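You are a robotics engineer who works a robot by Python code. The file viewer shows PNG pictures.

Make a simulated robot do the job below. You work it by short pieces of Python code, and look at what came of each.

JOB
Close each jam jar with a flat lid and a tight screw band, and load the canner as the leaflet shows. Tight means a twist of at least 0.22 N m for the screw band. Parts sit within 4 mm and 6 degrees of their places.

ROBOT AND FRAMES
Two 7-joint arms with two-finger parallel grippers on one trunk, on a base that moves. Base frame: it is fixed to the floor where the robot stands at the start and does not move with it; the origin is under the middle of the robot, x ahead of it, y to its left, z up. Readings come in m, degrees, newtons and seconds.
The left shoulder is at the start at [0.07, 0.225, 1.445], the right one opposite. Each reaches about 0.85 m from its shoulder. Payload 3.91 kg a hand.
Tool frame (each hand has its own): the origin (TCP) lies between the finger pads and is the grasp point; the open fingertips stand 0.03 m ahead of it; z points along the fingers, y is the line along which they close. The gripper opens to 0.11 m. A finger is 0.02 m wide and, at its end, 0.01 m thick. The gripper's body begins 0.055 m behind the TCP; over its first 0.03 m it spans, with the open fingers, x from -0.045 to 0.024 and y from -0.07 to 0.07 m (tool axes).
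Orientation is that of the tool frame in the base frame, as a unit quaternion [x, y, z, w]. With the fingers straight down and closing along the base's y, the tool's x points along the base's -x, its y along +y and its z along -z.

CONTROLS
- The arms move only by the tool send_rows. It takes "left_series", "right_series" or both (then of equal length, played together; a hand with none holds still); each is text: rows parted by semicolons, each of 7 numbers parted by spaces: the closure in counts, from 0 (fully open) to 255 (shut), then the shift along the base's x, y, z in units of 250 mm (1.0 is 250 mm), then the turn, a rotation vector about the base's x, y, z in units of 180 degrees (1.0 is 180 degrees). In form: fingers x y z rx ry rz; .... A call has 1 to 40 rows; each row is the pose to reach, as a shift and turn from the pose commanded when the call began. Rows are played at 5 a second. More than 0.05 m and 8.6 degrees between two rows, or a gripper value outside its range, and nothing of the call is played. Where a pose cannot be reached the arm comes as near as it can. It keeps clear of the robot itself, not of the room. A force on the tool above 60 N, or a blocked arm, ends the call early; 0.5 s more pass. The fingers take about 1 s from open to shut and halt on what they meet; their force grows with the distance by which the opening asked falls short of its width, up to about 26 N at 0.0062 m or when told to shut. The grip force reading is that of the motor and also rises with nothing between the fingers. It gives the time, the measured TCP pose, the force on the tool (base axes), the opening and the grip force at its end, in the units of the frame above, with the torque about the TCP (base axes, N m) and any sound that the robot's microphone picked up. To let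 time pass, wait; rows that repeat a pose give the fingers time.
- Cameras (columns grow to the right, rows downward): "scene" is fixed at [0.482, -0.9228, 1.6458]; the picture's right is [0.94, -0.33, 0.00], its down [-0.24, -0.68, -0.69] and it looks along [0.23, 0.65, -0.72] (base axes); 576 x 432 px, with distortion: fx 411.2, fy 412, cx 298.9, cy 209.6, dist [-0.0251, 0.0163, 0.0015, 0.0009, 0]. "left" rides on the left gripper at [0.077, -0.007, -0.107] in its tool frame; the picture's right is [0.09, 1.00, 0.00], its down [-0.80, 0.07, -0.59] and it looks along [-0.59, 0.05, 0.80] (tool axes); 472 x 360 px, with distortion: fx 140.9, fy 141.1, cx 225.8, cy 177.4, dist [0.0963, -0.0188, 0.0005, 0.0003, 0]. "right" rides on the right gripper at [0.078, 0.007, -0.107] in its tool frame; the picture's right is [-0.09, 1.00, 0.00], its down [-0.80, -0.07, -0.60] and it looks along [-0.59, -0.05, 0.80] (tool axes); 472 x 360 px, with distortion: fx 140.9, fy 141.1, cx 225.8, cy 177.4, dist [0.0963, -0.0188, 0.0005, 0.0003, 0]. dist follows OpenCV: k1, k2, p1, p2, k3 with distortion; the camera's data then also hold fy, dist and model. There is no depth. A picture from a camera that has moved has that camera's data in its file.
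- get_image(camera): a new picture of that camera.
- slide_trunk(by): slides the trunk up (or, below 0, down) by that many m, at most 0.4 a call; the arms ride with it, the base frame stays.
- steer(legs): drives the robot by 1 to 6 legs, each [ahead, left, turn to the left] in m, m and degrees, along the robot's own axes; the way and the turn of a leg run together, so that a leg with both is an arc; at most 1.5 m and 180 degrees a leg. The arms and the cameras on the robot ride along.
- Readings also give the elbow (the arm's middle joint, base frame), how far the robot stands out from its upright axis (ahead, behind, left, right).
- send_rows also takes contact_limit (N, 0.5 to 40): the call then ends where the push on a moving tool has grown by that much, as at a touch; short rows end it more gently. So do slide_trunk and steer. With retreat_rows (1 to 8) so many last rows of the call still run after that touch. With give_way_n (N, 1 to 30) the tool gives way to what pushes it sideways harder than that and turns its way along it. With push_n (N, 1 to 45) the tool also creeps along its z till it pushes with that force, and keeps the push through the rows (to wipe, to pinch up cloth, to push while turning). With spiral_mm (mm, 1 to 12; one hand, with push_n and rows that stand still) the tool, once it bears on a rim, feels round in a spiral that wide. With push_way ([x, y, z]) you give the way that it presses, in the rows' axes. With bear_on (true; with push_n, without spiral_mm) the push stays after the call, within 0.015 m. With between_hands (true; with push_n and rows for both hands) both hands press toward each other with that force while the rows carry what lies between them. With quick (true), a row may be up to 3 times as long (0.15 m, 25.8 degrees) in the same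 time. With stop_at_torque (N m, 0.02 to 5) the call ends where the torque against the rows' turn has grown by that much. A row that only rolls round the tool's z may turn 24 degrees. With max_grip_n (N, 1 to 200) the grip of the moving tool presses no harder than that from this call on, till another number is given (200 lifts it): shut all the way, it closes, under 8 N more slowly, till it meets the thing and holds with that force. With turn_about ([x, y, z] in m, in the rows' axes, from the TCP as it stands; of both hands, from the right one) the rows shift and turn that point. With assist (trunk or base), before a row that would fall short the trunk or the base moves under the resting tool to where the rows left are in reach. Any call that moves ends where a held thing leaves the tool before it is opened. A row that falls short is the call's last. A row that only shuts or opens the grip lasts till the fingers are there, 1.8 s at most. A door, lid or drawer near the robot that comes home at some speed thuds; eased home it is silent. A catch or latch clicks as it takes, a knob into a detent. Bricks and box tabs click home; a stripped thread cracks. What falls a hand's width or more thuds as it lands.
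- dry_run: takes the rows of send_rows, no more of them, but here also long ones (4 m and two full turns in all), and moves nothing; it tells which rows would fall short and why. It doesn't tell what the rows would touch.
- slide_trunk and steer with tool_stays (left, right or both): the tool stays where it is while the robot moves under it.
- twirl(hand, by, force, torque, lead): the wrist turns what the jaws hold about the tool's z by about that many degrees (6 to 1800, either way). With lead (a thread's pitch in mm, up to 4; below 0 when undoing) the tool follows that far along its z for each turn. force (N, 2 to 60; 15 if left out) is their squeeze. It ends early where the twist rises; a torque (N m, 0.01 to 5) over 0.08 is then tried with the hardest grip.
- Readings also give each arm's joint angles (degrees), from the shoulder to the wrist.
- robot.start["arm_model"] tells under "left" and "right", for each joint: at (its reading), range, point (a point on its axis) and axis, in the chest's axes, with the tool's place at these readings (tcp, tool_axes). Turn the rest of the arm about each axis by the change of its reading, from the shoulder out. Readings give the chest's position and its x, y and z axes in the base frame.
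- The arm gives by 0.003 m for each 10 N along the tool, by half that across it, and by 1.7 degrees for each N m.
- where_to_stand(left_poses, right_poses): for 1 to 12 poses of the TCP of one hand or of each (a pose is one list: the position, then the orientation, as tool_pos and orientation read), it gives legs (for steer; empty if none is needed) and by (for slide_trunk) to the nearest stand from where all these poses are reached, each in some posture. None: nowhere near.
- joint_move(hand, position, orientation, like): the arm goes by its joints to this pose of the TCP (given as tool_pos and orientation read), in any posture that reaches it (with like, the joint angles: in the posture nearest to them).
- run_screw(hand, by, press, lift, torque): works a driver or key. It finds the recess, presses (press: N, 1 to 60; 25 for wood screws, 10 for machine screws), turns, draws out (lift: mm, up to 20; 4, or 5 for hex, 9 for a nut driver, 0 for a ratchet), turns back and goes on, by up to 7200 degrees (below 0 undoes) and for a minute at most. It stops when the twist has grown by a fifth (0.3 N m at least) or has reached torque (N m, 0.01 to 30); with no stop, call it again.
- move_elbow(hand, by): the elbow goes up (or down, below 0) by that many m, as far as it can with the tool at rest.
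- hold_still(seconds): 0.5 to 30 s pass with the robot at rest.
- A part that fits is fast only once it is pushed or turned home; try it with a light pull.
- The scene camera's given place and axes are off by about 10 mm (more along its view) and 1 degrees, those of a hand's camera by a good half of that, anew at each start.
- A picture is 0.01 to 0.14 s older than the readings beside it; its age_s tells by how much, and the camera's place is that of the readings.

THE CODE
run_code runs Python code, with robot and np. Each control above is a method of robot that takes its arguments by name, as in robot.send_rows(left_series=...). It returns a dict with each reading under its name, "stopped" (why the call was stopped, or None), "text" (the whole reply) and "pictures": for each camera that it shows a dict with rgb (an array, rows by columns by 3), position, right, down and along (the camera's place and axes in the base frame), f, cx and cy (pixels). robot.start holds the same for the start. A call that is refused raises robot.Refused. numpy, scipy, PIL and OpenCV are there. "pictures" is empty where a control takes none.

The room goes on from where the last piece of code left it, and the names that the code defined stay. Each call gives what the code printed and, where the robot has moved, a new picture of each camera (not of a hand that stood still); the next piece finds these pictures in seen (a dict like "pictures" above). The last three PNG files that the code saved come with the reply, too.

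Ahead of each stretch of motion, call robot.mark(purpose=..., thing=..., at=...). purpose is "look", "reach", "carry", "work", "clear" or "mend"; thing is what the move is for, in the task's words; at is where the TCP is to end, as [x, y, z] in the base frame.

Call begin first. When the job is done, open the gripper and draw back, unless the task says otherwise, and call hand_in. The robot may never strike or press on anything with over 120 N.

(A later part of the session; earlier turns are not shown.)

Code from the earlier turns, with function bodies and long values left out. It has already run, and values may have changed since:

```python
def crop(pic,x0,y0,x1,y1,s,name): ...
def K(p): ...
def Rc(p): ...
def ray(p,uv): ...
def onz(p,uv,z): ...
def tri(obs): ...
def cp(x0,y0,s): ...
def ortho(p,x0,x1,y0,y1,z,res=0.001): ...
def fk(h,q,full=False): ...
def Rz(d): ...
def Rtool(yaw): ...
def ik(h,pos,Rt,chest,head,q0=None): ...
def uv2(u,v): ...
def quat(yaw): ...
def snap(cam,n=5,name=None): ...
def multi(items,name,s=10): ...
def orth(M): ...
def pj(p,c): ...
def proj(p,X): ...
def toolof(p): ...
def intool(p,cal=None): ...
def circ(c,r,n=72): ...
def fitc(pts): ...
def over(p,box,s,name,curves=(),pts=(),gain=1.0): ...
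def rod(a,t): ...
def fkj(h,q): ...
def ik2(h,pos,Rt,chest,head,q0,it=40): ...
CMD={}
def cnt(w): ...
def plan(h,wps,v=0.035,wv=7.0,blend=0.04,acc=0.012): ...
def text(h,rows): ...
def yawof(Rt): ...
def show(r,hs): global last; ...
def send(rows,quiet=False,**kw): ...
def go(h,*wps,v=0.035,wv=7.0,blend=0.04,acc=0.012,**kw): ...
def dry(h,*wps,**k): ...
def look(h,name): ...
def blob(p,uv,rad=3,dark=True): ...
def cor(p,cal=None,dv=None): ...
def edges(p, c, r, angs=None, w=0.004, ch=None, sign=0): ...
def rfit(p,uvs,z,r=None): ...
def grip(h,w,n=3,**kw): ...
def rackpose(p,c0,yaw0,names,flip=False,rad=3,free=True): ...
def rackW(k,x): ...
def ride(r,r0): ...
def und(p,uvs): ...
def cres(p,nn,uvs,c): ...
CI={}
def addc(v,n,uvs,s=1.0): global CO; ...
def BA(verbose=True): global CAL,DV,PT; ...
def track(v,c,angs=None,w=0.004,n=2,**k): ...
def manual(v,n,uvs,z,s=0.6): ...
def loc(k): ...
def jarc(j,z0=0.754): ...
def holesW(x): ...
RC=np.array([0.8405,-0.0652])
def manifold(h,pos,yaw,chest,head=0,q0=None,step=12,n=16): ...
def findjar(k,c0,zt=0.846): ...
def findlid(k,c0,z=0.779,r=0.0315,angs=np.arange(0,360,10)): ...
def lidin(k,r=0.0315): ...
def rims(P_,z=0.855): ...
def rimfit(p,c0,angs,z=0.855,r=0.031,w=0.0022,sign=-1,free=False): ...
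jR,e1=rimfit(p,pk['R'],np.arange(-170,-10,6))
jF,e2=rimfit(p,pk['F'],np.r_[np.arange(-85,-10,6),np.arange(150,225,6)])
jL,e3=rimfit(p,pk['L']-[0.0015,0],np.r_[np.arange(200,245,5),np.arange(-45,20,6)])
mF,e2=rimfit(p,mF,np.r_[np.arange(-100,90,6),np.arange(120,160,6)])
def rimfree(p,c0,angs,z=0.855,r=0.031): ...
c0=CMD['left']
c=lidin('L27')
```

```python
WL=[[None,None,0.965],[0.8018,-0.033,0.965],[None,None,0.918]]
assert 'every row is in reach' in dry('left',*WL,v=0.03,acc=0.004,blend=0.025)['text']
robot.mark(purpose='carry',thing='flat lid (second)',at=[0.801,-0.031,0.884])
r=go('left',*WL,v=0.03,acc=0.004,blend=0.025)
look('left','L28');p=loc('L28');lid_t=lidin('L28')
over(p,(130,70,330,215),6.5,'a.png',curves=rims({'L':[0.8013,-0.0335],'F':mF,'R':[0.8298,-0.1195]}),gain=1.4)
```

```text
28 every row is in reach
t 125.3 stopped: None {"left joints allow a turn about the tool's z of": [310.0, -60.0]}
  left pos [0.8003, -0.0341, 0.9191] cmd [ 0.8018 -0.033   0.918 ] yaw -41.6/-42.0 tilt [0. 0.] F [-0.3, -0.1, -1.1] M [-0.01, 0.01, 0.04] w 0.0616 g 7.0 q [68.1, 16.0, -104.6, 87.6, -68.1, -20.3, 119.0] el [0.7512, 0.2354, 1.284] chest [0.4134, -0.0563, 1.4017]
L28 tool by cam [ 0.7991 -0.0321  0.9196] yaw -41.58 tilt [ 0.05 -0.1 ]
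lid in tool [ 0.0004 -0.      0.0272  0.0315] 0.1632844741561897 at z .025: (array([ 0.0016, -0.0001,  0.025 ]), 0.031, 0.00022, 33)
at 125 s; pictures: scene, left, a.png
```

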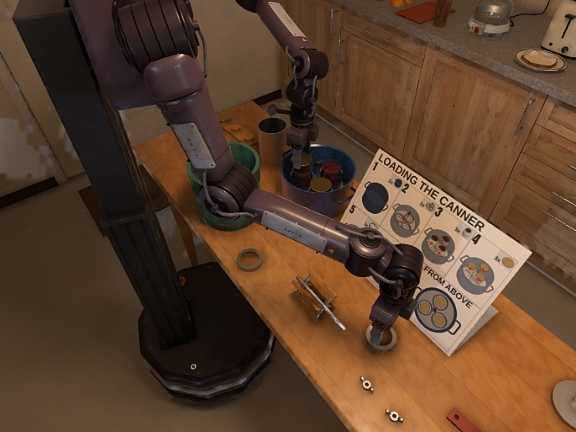

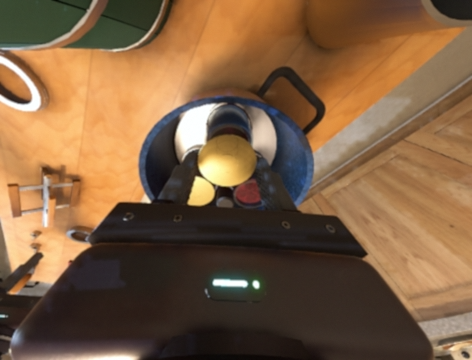

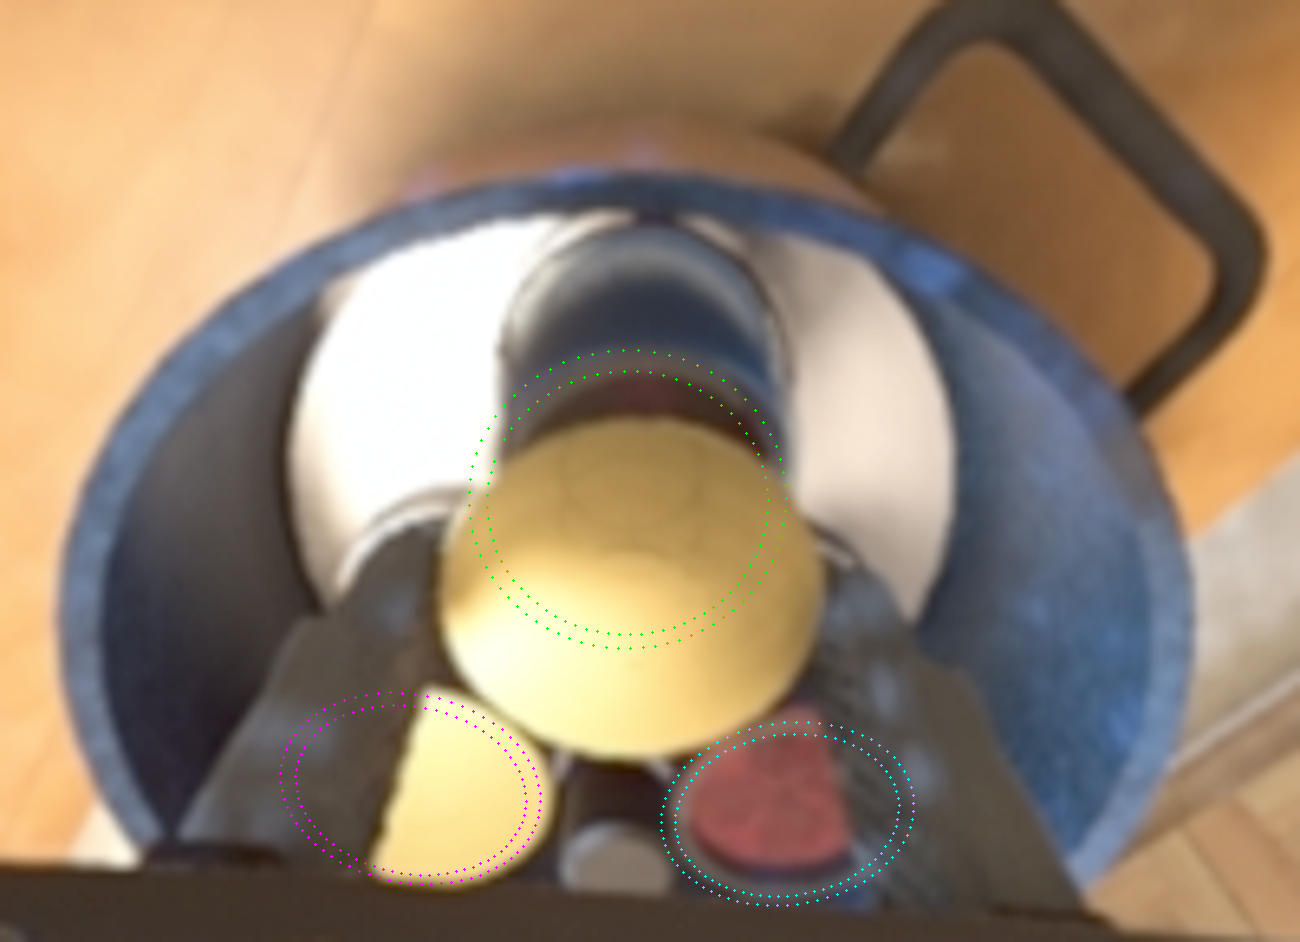

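```python
def innerfit(p,c0,angs,z=0.854,sign=1,ch=[0,1,1]):
    c=np.r_[c0[:2],z]
    for i in range(3):
        e=edges(p,c,0.0275,angs,0.0022,ch=ch,sign=sign);c,_,er,n=rfit(p,e,z,0.0275)
    print('inner',c,er,n);return c[:2]
def potfit(p,y,angs):
    c=np.r_[RC,0.8745]
    for w in (0.005,0.002):
        e=edges(p,c,0.112,y+np.array(angs),w,ch=[1,0,-1],sign=1);e=e[(e[:,1]>2)&(e[:,1]<198)];c,_,er,n=rfit(p,e,0.8745,0.112)
    print('pot',c,er,n,rfit(p,e,0.8745)[:2]);return c[:2]
mL=innerfit(p,[0.803,-0.0315],138+np.arange(-55,56,5))
pc=potfit(p,-42,np.arange(80,281,5));print('L via pot',pc+[0.8005-0.8402,-0.031+0.0655])
over(p,(130,70,330,215),6.5,'a.png',curves=rims({'L':mL},0.854),gain=1.4)
```

```text
inner [ 0.804  -0.0314  0.854 ] 0.00013 22
pot [ 0.8433 -0.0648  0.8745] 0.00025 38 (array([ 0.8423, -0.0642,  0.8745]), 0.111)
L via pot [ 0.8036 -0.0303]
at 125 s; pictures: a.png
```

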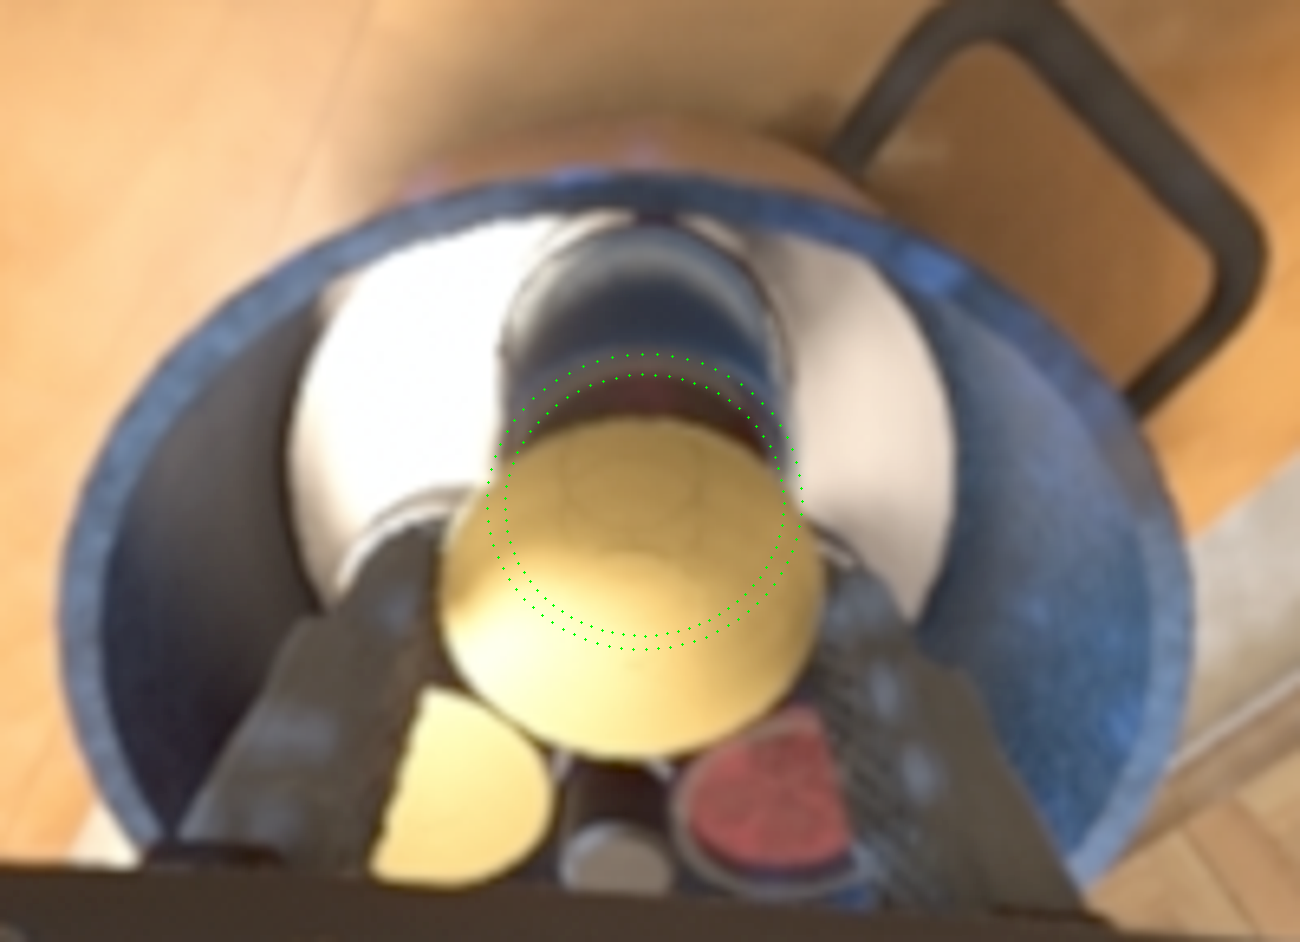

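```python
r=go('left',[0.804,-0.0314,0.905],[None,None,0.890],v=0.008,acc=0.004,blend=0.004)
look('left','L29');p=loc('L29');pc2=potfit(p,-42,np.arange(80,281,5));d=np.clip(pc2-pc,-0.0012,0.0012);print(d)
t=CMD['left']['p'][:2]+d*0.7
r=go('left',[t[0],t[1],0.888],[None,None,0.877],v=0.0015,acc=0.0015,blend=0.0005,contact_limit=3);CMD['left']['p'][:2]=t
look('left','L30');p=loc('L30');c=lidin('L30');potfit(p,-42,np.arange(80,281,5))
over(p,(150,80,300,215),8,'a.png',gain=1.4)
```

```text
t 126.8 stopped: None {"left joints allow a turn about the tool's z of": [310.0, -80.0]}
  left pos [0.8006, -0.0307, 0.89] cmd [ 0.804  -0.0314  0.89  ] yaw -41.6/-42.0 tilt [0. 0.] F [-0.2, 0.0, -0.5] M [-0.04, 0.01, 0.0] w 0.0616 g 7.2 q [65.4, 15.1, -106.1, 83.0, -64.2, -21.0, 115.1] el [0.7465, 0.2267, 1.2753] chest [0.4134, -0.0564, 1.4017]
L29 tool by cam [ 0.8012 -0.0297  0.8906] yaw -41.66 tilt [ 0.04 -0.09]
pot [ 0.8432 -0.0666  0.8745] 0.00019 33 (array([ 0.8425, -0.066 ,  0.8745]), 0.1113)
[-0.0001 -0.0012]
t 128.3 stopped: stopped in row 5 (left hand): the force on the tool changed by as much as was asked; the commanded pose now lies on the row's line, as far along as the tool got {"left joints allow a turn about the tool's z of": [310.0, -240.0], 'stopped in row 5 (left hand)': "the force on the tool changed by as much as was asked; the commanded pose now lies on the row's line, as far along as the tool got"}
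  left pos [0.8031, -0.0314, 0.8874] cmd [ 0.8031 -0.0314  0.8874] yaw -41.6/-42.0 tilt [0. 0.] F [0.1, 0.1, -0.3] M [0.0, -0.01, -0.01] w 0.0616 g 7.0 q [65.0, 14.7, -106.2, 82.1, -63.8, -21.0, 114.6] el [0.7428, 0.2295, 1.2709] chest [0.4135, -0.0565, 1.4017]
L30 tool by cam [ 0.8044 -0.0317  0.8877] yaw -41.66 tilt [ 0.04 -0.02]
lid in tool [-0.0003 -0.0002  0.0277  0.0315] 0.25026233798797737 at z .025: (array([ 0.0013, -0.0004,  0.025 ]), 0.0308, 0.00027, 33)
pot [ 0.8424 -0.0663  0.8745] 0.00018 33 (array([ 0.8429, -0.0666,  0.8745]), 0.1125)
at 128 s; pictures: scene, left, a.png
```

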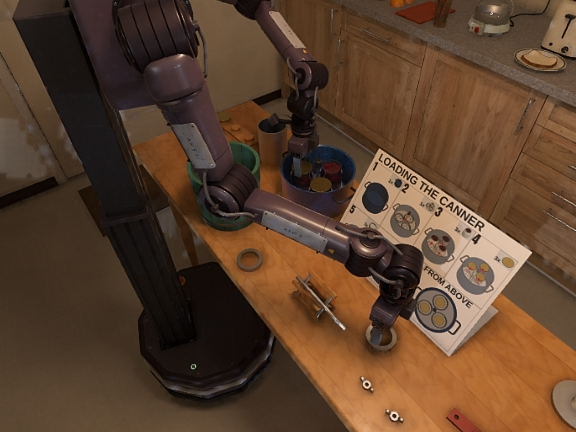

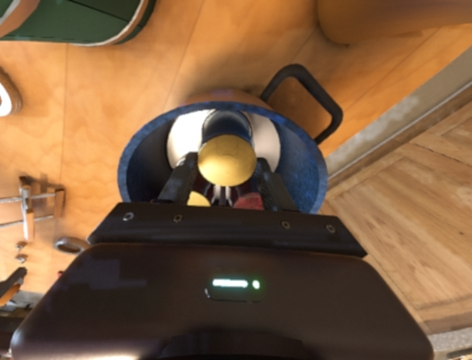

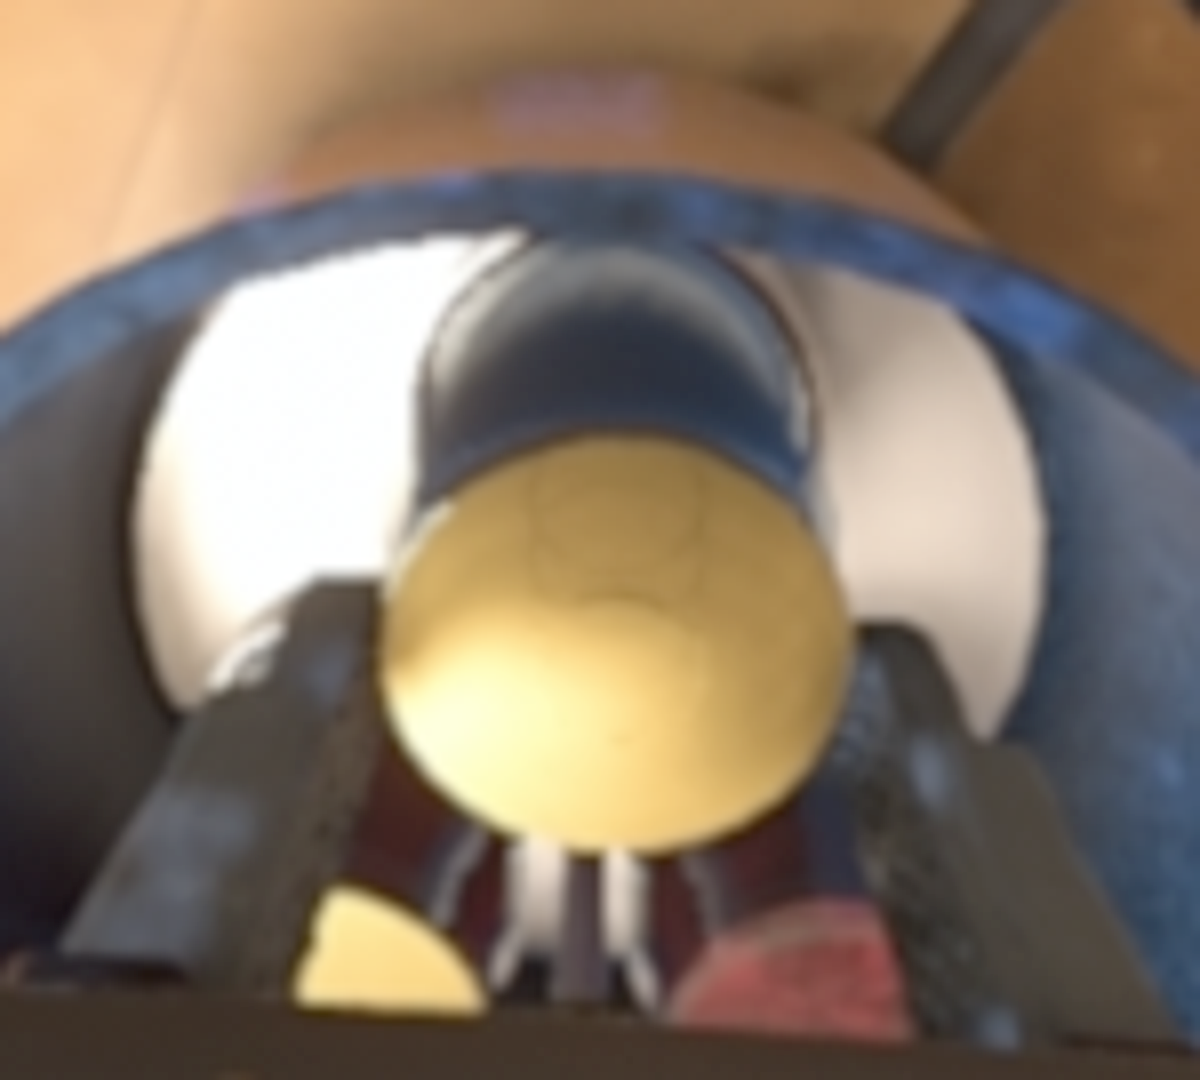

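```python
c0=CMD['left'];P0=c0['p'].copy()
r=send({'left':np.array([np.r_[P0+[0,0,dz],c0['yaw'],0.0] for dz in (-0.0015,-0.003,-0.003,-0.003)])})
```

```text
t 129.2 stopped: None {'left_mean force': [-0.94, 1.1, 9.02], 'right_mean force': [-0.26, -0.13, -0.01], "left joints allow a turn about the tool's z of": [310.0, -230.0]}
  left pos [0.8034, -0.0316, 0.8869] cmd [ 0.8039 -0.0322  0.8844] yaw -41.7/-42.0 tilt [-0.3 -0.4] F [-2.4, 0.8, 9.1] M [-0.13, 0.31, -0.02] w 0.0616 g 7.5 q [64.9, 14.6, -106.1, 81.4, -63.7, -20.4, 114.0] el [0.7427, 0.2273, 1.2719] chest [0.4107, -0.0588, 1.401]
at 129 s; pictures: scene
```

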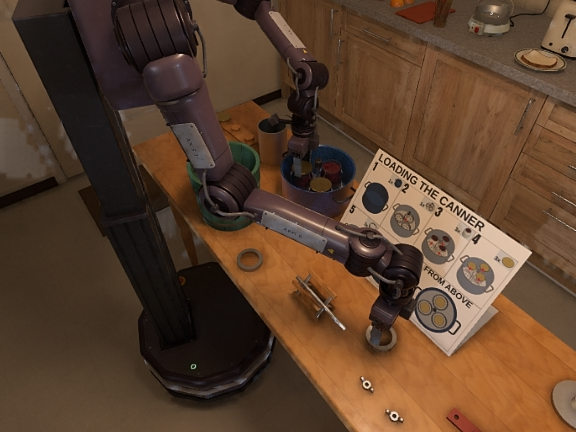

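```python
robot.mark(purpose='clear',thing='flat lid (second)',at=[0.802,-0.031,0.96])
grip('left',0.074,1);look('left','L31');p=loc('L31');c=lidin('L31');pc3=potfit(p,-42,np.arange(80,281,5))
cl=findlid('L31',CMD['left']['p'],z=0.8555);jl=pc3+[0.8005-0.8402,-0.031+0.0655];print('jar',jl,'lid',cl)
over(p,(150,80,300,215),8,'a.png',curves=[circ([*jl,0.855],0.031),circ([*jl,0.831],0.035),circ([*jl,0.765],0.035)],gain=1.4)
```

```text
t 130.3 stopped: None {'left_mean force': [0.25, 0.13, 0.6], 'right_mean force': [-0.03, -0.24, 0.01], "left joints allow a turn about the tool's z of": [310.0, -240.0]}
  left pos [0.8019, -0.0328, 0.8868] cmd [ 0.8039 -0.0322  0.8844] yaw -41.6/-42.0 tilt [-0.5 -0.3] F [-0.5, 0.0, 0.1] M [0.0, -0.02, -0.01] w 0.0746 g 0.0 q [64.8, 14.6, -106.0, 81.4, -63.8, -20.3, 114.0] el [0.7462, 0.223, 1.2699] chest [0.4119, -0.0572, 1.4038]
L31 tool by cam [ 0.8028 -0.0318  0.886 ] yaw -41.72 tilt [-0.6  -0.27]
lid in tool [-0.0003 -0.0001  0.0307  0.0315] 0.168464039361588 at z .025: (array([ 0.0029, -0.0004,  0.025 ]), 0.0302, 0.00021, 34)
pot [ 0.8421 -0.0659  0.8745] 0.00011 33 (array([ 0.8421, -0.0659,  0.8745]), 0.112)
track  [ 0.8036 -0.0326  0.8555  0.0313] 0.00017 29
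jar [ 0.8024 -0.0314] lid [ 0.8036 -0.0326  0.8555  0.0313]
at 130 s; pictures: scene, left, a.png
```

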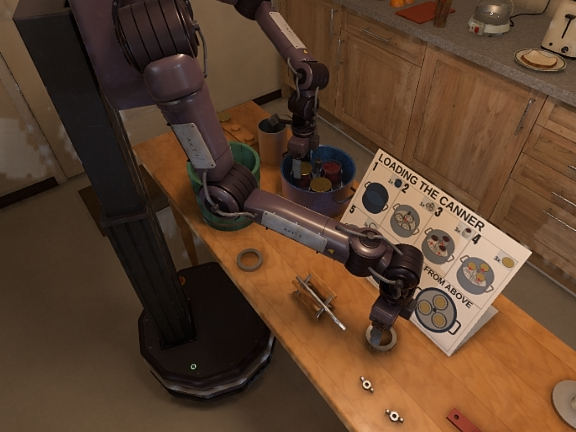

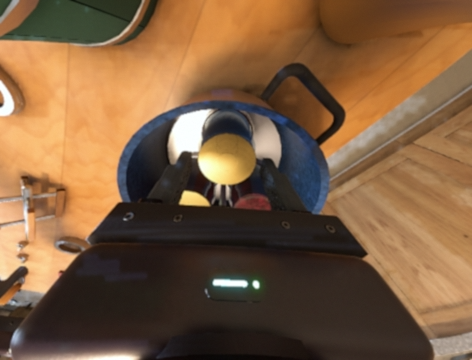

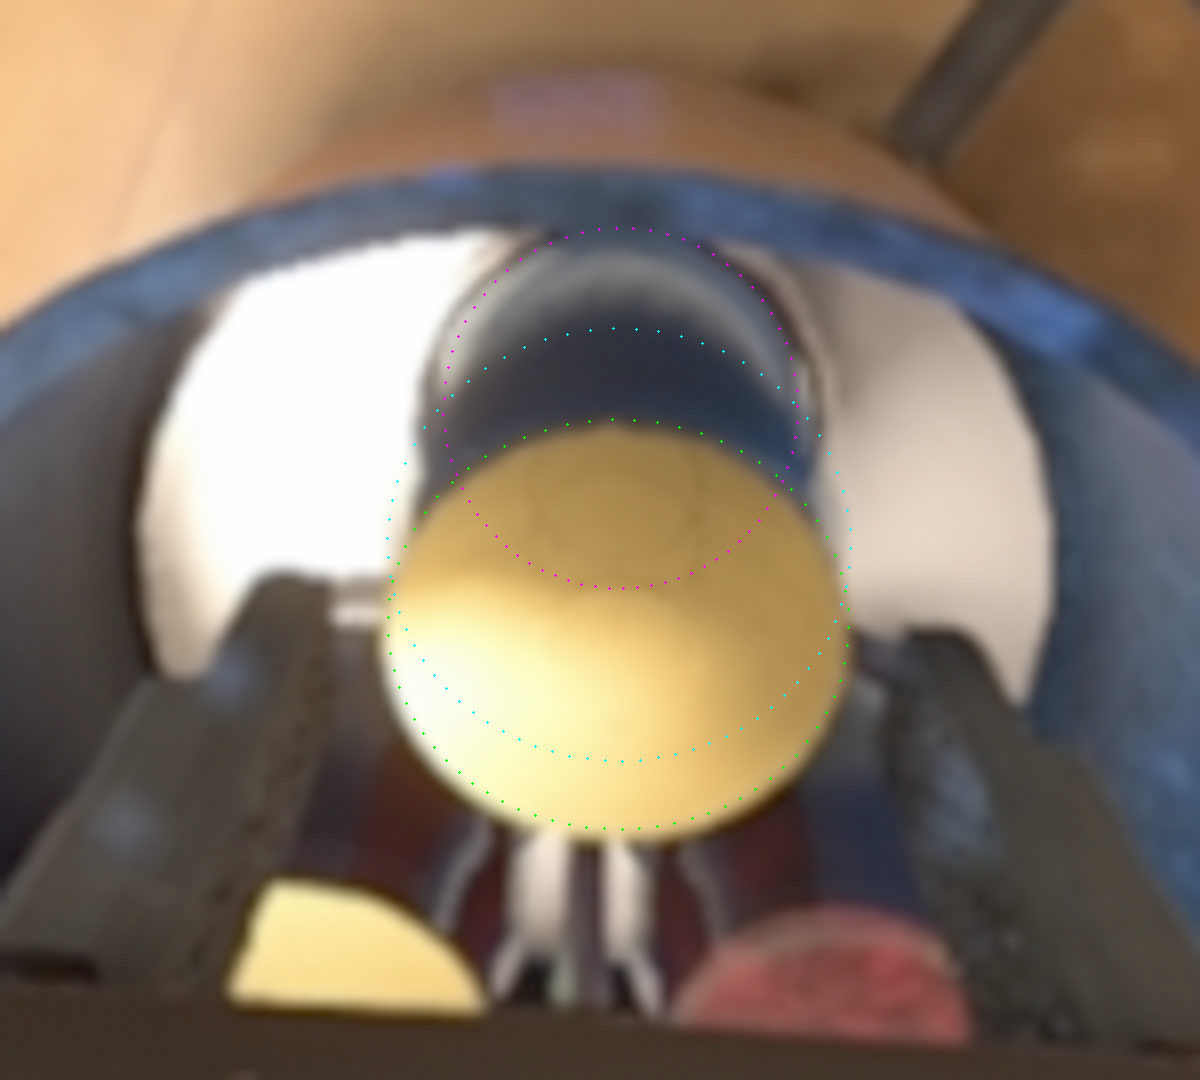

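```python
l=CI['lid3'];robot.mark(purpose='reach',thing='flat lid (third)',at=[l[0],l[1],0.808])
W=[[None,None,0.96],[0.72,0.22,0.96,-30],[l[0]+0.0015,l[1],0.92,-15],[None,None,0.838]]
assert 'every row' in dry('left',*W,blend=0.025)['text']
r=go('left',*W,blend=0.025);look('left','L32');snap('scene',name='S14')
c=findlid('L32',l[:2]+[0.0015,0]);dz=np.mean([toolof('L32')[0][2],r['left_tool_pos'][2]])-0.838;print('dz',dz)
over(cor('S14'),(275,135,365,215),13,'c.png',curves=[circ([*j,0.855],0.031) for j in (jR,jF,jL)],gain=1.5)
r=go('left',[c[0]-0.0003,c[1],0.825],[None,None,0.808-dz],v=0.012,acc=0.005,blend=0.008)
look('left','L33');c=lidin('L33')
if 0.0265<c[2]<0.0286 and np.abs(c[:2]).max()<0.002:
    grip('left',0.0,1,max_grip_n=8);look('left','L34');c=lidin('L34')
    over(intool('L34'),(150,80,300,215),8,'a.png',curves=[circ(c[:3],c[3])])
```

```text
21 every row is in reach
t 135.7 stopped: None {"left joints allow a turn about the tool's z of": [260.0, -90.0]}
  left pos [0.6469, 0.4455, 0.838] cmd [0.6475 0.4451 0.838 ] yaw -14.7/-15.0 tilt [ 0.2 -0.4] F [0.3, 0.7, -0.7] M [0.01, 0.02, 0.0] w 0.0746 g 0.1 q [56.4, 82.0, -121.1, 89.6, -25.1, -3.8, 82.0] el [0.5227, 0.4635, 1.3609] chest [0.4098, -0.0545, 1.4031]
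L32 tool by cam [0.6478 0.4458 0.8369] yaw -14.72 tilt [ 0.29 -0.27]
track  [0.6473 0.443  0.779  0.0318] 0.00024 32
dz -0.0005728672689571113
t 137.2 stopped: None {"left joints allow a turn about the tool's z of": [260.0, -90.0]}
  left pos [0.6436, 0.4434, 0.8077] cmd [0.647  0.443  0.8086] yaw -14.7/-15.0 tilt [ 0.2 -0.5] F [-0.6, 0.0, -0.2] M [-0.02, -0.03, -0.03] w 0.0746 g 0.0 q [52.1, 76.6, -121.7, 84.3, -20.6, -2.6, 84.1] el [0.5395, 0.4581, 1.3402] chest [0.4097, -0.0544, 1.4031]
L33 tool by cam [0.644  0.4446 0.8076] yaw -14.77 tilt [ 0.19 -0.41]
lid in tool [-0.0009  0.0006  0.0278  0.0315] 0.17110238334842942 at z .025: (array([0.0008, 0.0004, 0.025 ]), 0.0308, 0.00018, 34)
t 138.8 stopped: None {'left_mean force': [0.24, 0.17, 0.11], 'right_mean force': [0.01, 0.13, -0.2], "left joints allow a turn about the tool's z of": [260.0, -90.0]}
  left pos [0.6433, 0.4433, 0.8082] cmd [0.647  0.443  0.8086] yaw -14.7/-15.0 tilt [-0.1 -0.1] F [0.5, 0.1, 0.5] M [0.0, -0.02, -0.01] w 0.0624 g 8.4 q [52.1, 76.6, -121.6, 84.4, -21.0, -2.8, 84.2] el [0.5395, 0.4581, 1.3402] chest [0.4097, -0.0544, 1.4031]
L34 tool by cam [0.6451 0.4457 0.809 ] yaw -14.73 tilt [-0.08 -0.23]
lid in tool [-0.001   0.0002  0.0276  0.0315] 0.17284251363356096 at z .025: (array([ 0.0006, -0.    ,  0.025 ]), 0.0309, 0.00018, 34)
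at 139 s; pictures: scene, left, c.png, a.png
```

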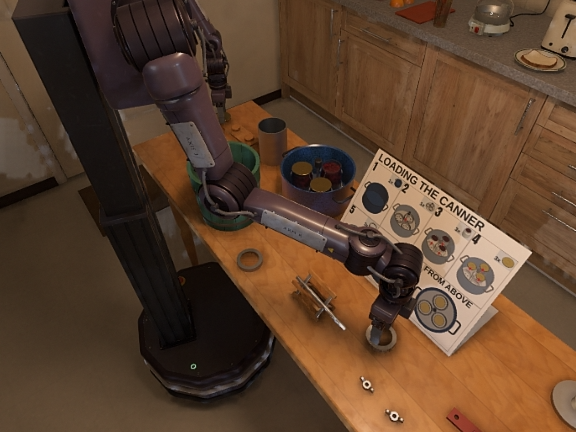

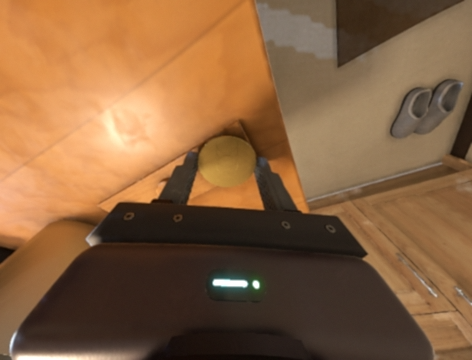

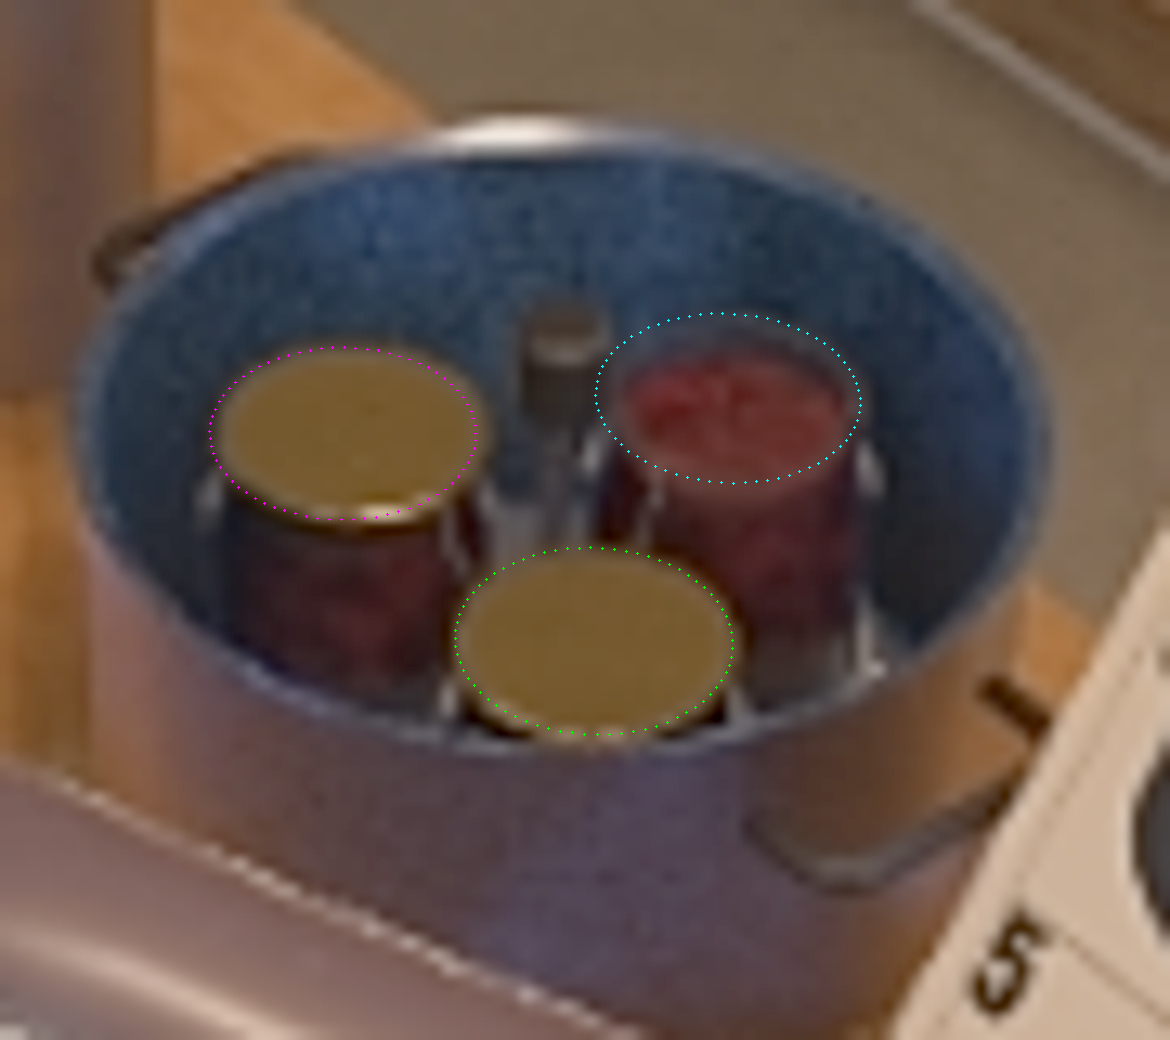

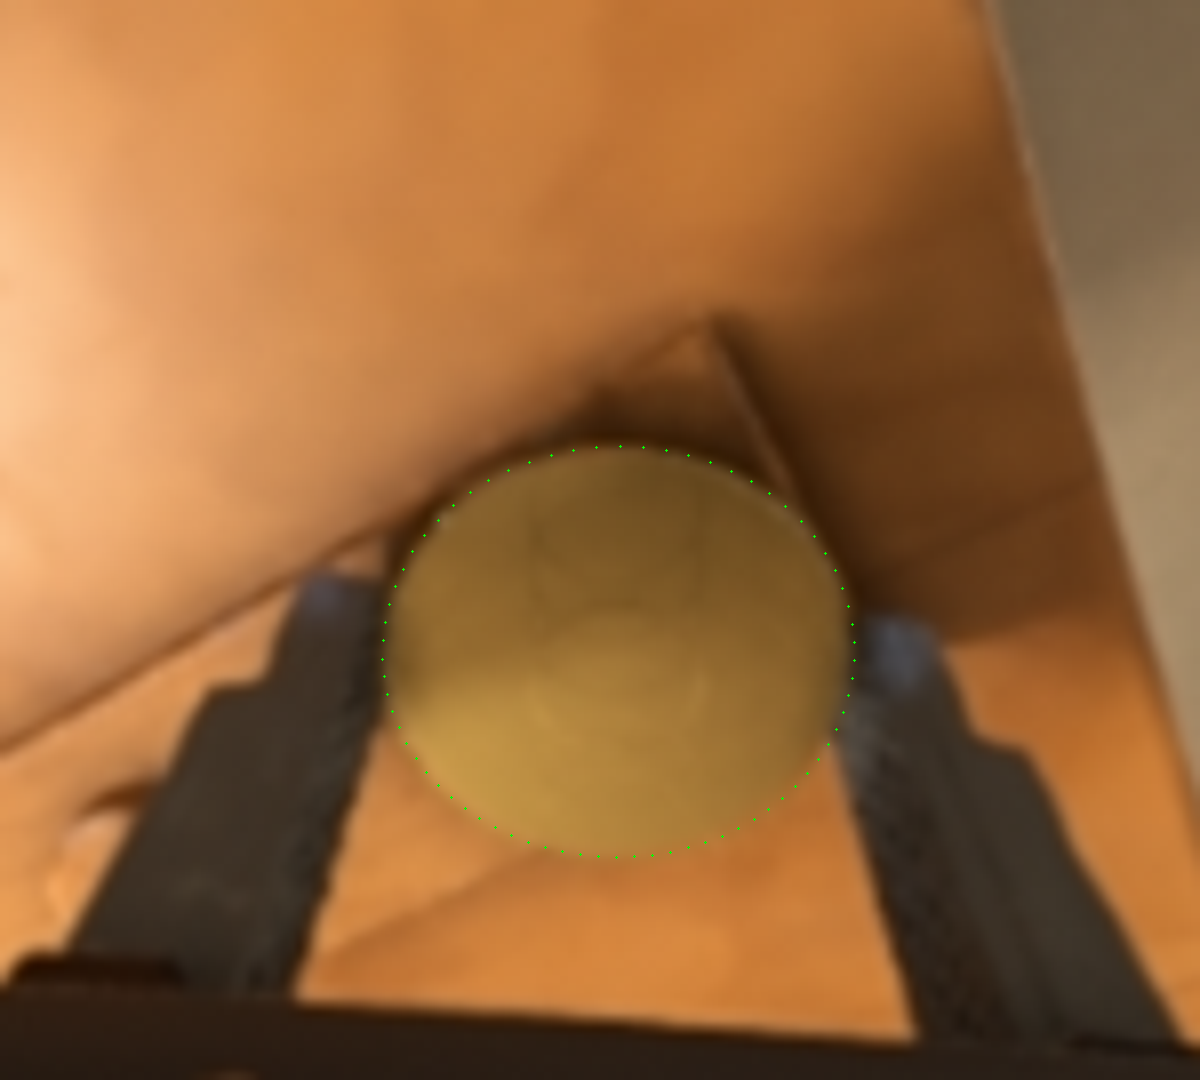

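```python
WL=[[None,None,0.90],[0.74,0.27,0.965],[0.8915,-0.0495,0.965],[None,None,0.917]]
assert 'every row is in reach' in dry('left',*WL,v=0.03,acc=0.004,blend=0.025)['text']
robot.mark(purpose='carry',thing='flat lid (third)',at=[0.89,-0.049,0.885])
r=go('left',*WL,v=0.03,acc=0.004,blend=0.025)
look('left','L35');p=loc('L35');lid_t=lidin('L35')
mF=innerfit(p,[0.892,-0.0495],165+np.arange(-55,50,5))
lL=findlid('L35',[0.8035,-0.032],z=0.856,angs=np.arange(-140,110,8));lR=findlid('L35',[0.832,-0.118],z=0.856)
print('F via L',lL[:2]+jF-[0.8008,-0.0313],'via R',lR[:2]+jF-jR)
over(p,(90,0,330,215),5.5,'a.png',curves=rims({'F':mF},0.854)+[circ(lL[:3],lL[3]),circ(lR[:3],lR[3])],gain=1.4)
```

```text
30 every row is in reach
t 145.7 stopped: None {"left joints allow a turn about the tool's z of": [330.0, -160.0]}
  left pos [0.8912, -0.049, 0.9158] cmd [ 0.8915 -0.0495  0.917 ] yaw -14.6/-15.0 tilt [-0.1 -0.1] F [1.4, -0.6, -0.4] M [-0.05, 0.0, -0.02] w 0.0624 g 7.4 q [69.3, 6.8, -102.8, 63.5, -67.0, -11.8, 132.2] el [0.7542, 0.1831, 1.2935] chest [0.4132, -0.0583, 1.4029]
L35 tool by cam [ 0.8909 -0.0475  0.9159] yaw -14.58 tilt [-0.05 -0.1 ]
lid in tool [-0.0009 -0.0001  0.0267  0.0315] 0.1307558416703758 at z .025: (array([ 0.0002, -0.0002,  0.025 ]), 0.0311, 0.00017, 34)
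inner [ 0.8934 -0.0508  0.854 ] 0.00016 20
track  [ 0.803  -0.0333  0.856   0.0315] 0.00025 23
track  [ 0.8306 -0.1202  0.856   0.0315] 0.00015 35
F via L [ 0.8917 -0.0507] via R [ 0.891  -0.0517]
at 146 s; pictures: scene, left, a.png
```

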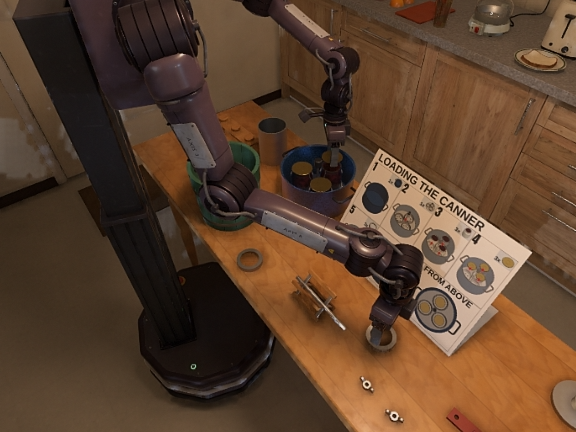

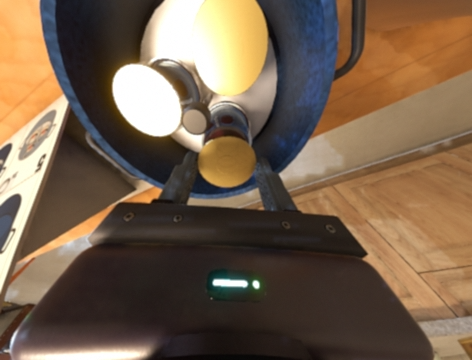

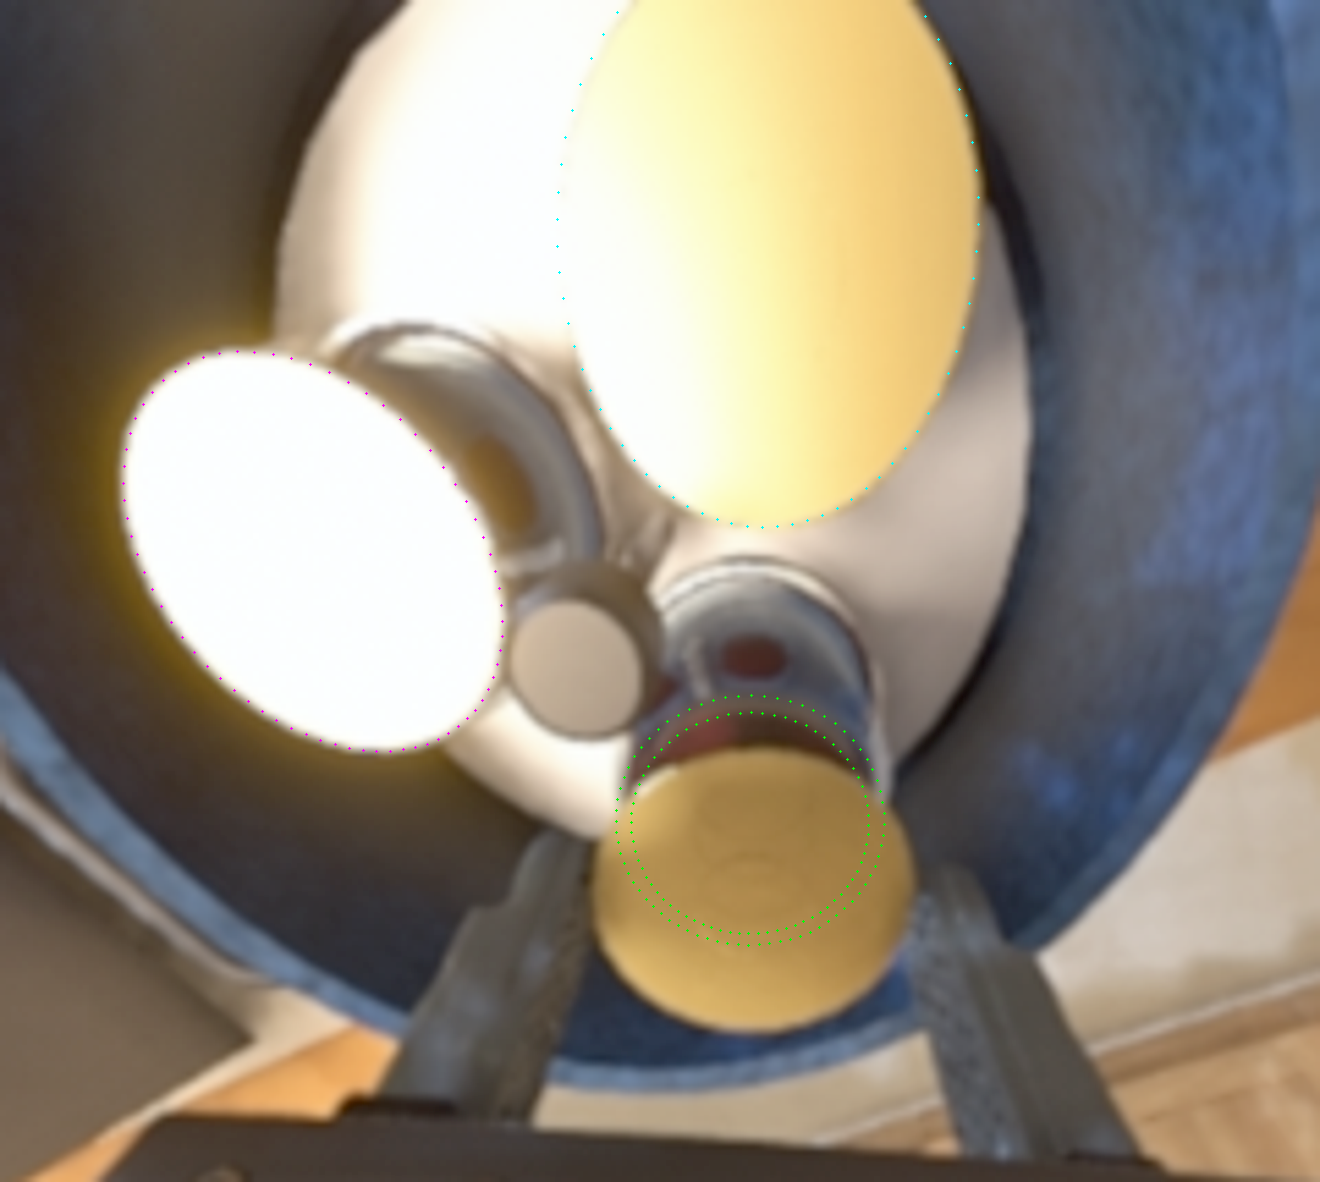

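```python
r=go('left',[0.8916,-0.0506,0.905],[None,None,0.891],v=0.008,acc=0.004,blend=0.004)
look('left','L36');lL2=findlid('L36',lL,z=0.856,angs=np.arange(-110,90,8));lR2=findlid('L36',lR,z=0.856);d=(lL2+lR2-lL-lR)[:2]/2;print(d)
t=CMD['left']['p'][:2]+np.clip(d,-0.0015,0.0015)*0.8
r=go('left',[t[0],t[1],0.889],[None,None,0.877],v=0.0015,acc=0.0015,blend=0.0005,contact_limit=3);CMD['left']['p'][:2]=t
look('left','L37');p=loc('L37');c=lidin('L37');lL2=findlid('L37',lL,z=0.856,angs=np.arange(-110,90,8));lR2=findlid('L37',lR,z=0.856);lF=findlid('L37',t,z=CMD['left']['p'][2]-0.027)
print('F jar',np.array([0.8924,-0.0508])+(lL2+lR2-lL-lR)[:2]/2,'lid',lF)
over(p,(150,80,300,215),8,'a.png',gain=1.4)
```

```text
t 147.2 stopped: None {"left joints allow a turn about the tool's z of": [330.0, -160.0]}
  left pos [0.8907, -0.0511, 0.8905] cmd [ 0.8916 -0.0506  0.891 ] yaw -14.7/-15.0 tilt [-0.1 -0.1] F [-0.7, -0.8, -0.3] M [0.0, 0.03, 0.02] w 0.0624 g 7.6 q [66.7, 4.5, -104.0, 58.2, -64.2, -11.7, 129.5] el [0.7556, 0.1721, 1.2813] chest [0.4132, -0.0584, 1.4029]
L36 tool by cam [ 0.8891 -0.0486  0.8899] yaw -14.63 tilt [ 0.01 -0.16]
track  [ 0.8033 -0.0323  0.856   0.0315] 9e-05 19
track  [ 0.8307 -0.1188  0.856   0.0314] 0.00014 33
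[0.0002 0.0012]
t 148.5 stopped: stopped in row 4 (left hand): the force on the tool changed by as much as was asked; the commanded pose now lies on the row's line, as far along as the tool got {"left joints allow a turn about the tool's z of": [330.0, -160.0], 'stopped in row 4 (left hand)': "the force on the tool changed by as much as was asked; the commanded pose now lies on the row's line, as far along as the tool got"}
  left pos [0.8901, -0.0495, 0.8862] cmd [ 0.8901 -0.0495  0.8862] yaw -14.7/-15.0 tilt [-0.1 -0.1] F [-0.8, 0.1, 0.2] M [0.0, 0.0, -0.03] w 0.0624 g 7.8 q [66.4, 4.5, -104.1, 57.8, -63.9, -11.7, 129.1] el [0.7519, 0.1705, 1.2755] chest [0.4133, -0.0584, 1.4029]
L37 tool by cam [ 0.8886 -0.0488  0.8864] yaw -14.69 tilt [-0.   -0.13]
lid in tool [-0.0011 -0.0002  0.0271  0.0315] 0.13853903643215762 at z .025: (array([ 0.0001, -0.0003,  0.025 ]), 0.031, 0.00018, 33)
track  [ 0.804  -0.0321  0.856   0.031 ] 0.00014 20
track  [ 0.8308 -0.1183  0.856   0.0311] 0.00018 31
track  [ 0.8928 -0.0502  0.8592  0.0314] 0.00022 29
F jar [ 0.893  -0.0492] lid [ 0.8928 -0.0502  0.8592  0.0314]
at 148 s; pictures: scene, left, a.png
```

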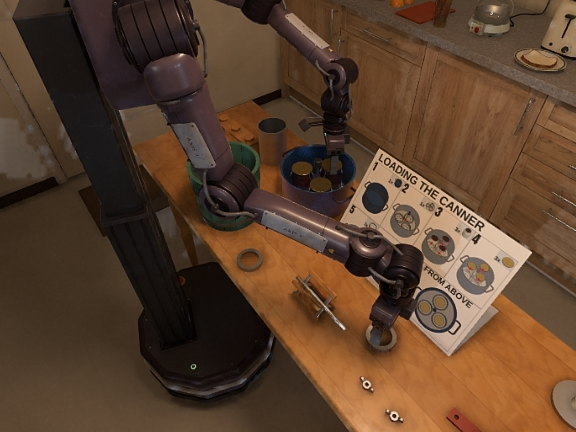

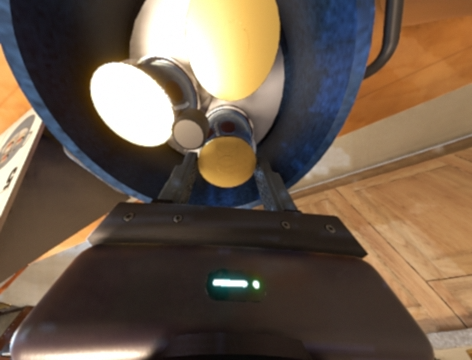

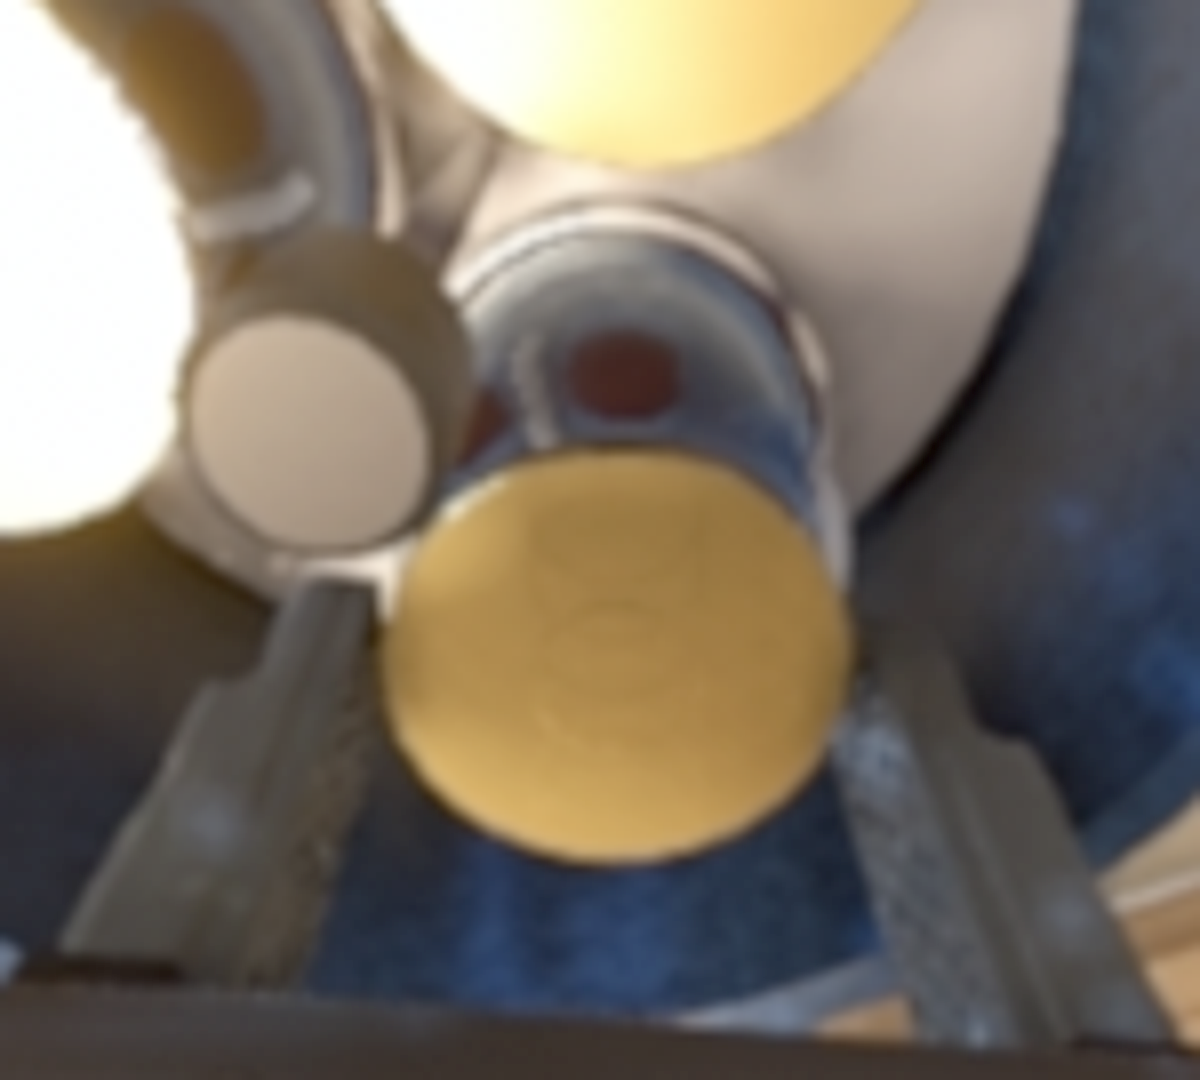

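```python
c0=CMD['left'];P0=c0['p'].copy()
robot.mark(purpose='clear',thing='flat lid (third)',at=[0.89,-0.049,0.96])
r=send({'left':np.array([np.r_[P0+[0,0.0006,dz],c0['yaw'],w] for dz,w in ((0,0),(-0.0015,0),(-0.002,0.074),(-0.002,0.074),(-0.002,0.074),(-0.002,0.074))])})
look('left','L38');p=loc('L38');c=lidin('L38');lL2=findlid('L38',lL,z=0.856,angs=np.arange(-110,90,8));lR2=findlid('L38',lR,z=0.856);lF=findlid('L38',t,z=0.856)
jf=np.array([0.8924,-0.0508])+(lL2+lR2-lL-lR)[:2]/2;print('F jar',jf,'lid',lF)
over(p,(150,80,300,215),8,'a.png',curves=[circ([*jf,0.855],0.031),circ([*jf,0.831],0.035),circ([*jf,0.765],0.035)],gain=1.4)
```

```text
t 150.0 stopped: None {'left_mean force': [0.03, 0.16, 0.02], 'right_mean force': [-0.04, 0.13, 0.0], "left joints allow a turn about the tool's z of": [330.0, -160.0]}
  left pos [0.8894, -0.0485, 0.8858] cmd [ 0.8917 -0.049   0.8842] yaw -14.7/-15.0 tilt [-0.2  0. ] F [-0.7, -0.4, -0.1] M [0.01, -0.01, -0.01] w 0.0741 g 0.1 q [66.2, 4.5, -104.2, 57.7, -63.7, -11.8, 129.0] el [0.751, 0.1707, 1.2766] chest [0.4132, -0.0584, 1.4029]
L38 tool by cam [ 0.8896 -0.0473  0.8847] yaw -14.70 tilt [-0.05 -0.16]
lid in tool [-0.001  -0.0005  0.0289  0.0315] 0.1207556533703359 at z .025: (array([ 0.0013, -0.0007,  0.025 ]), 0.0306, 0.00017, 33)
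track  [ 0.8042 -0.0326  0.856   0.0314] 0.0002 18
track  [ 0.8315 -0.119   0.856   0.0313] 9e-05 32
track  [ 0.8924 -0.0498  0.856   0.0315] 0.00018 28
F jar [ 0.8934 -0.0498] lid [ 0.8924 -0.0498  0.856   0.0315]
at 150 s; pictures: scene, left, a.png
```

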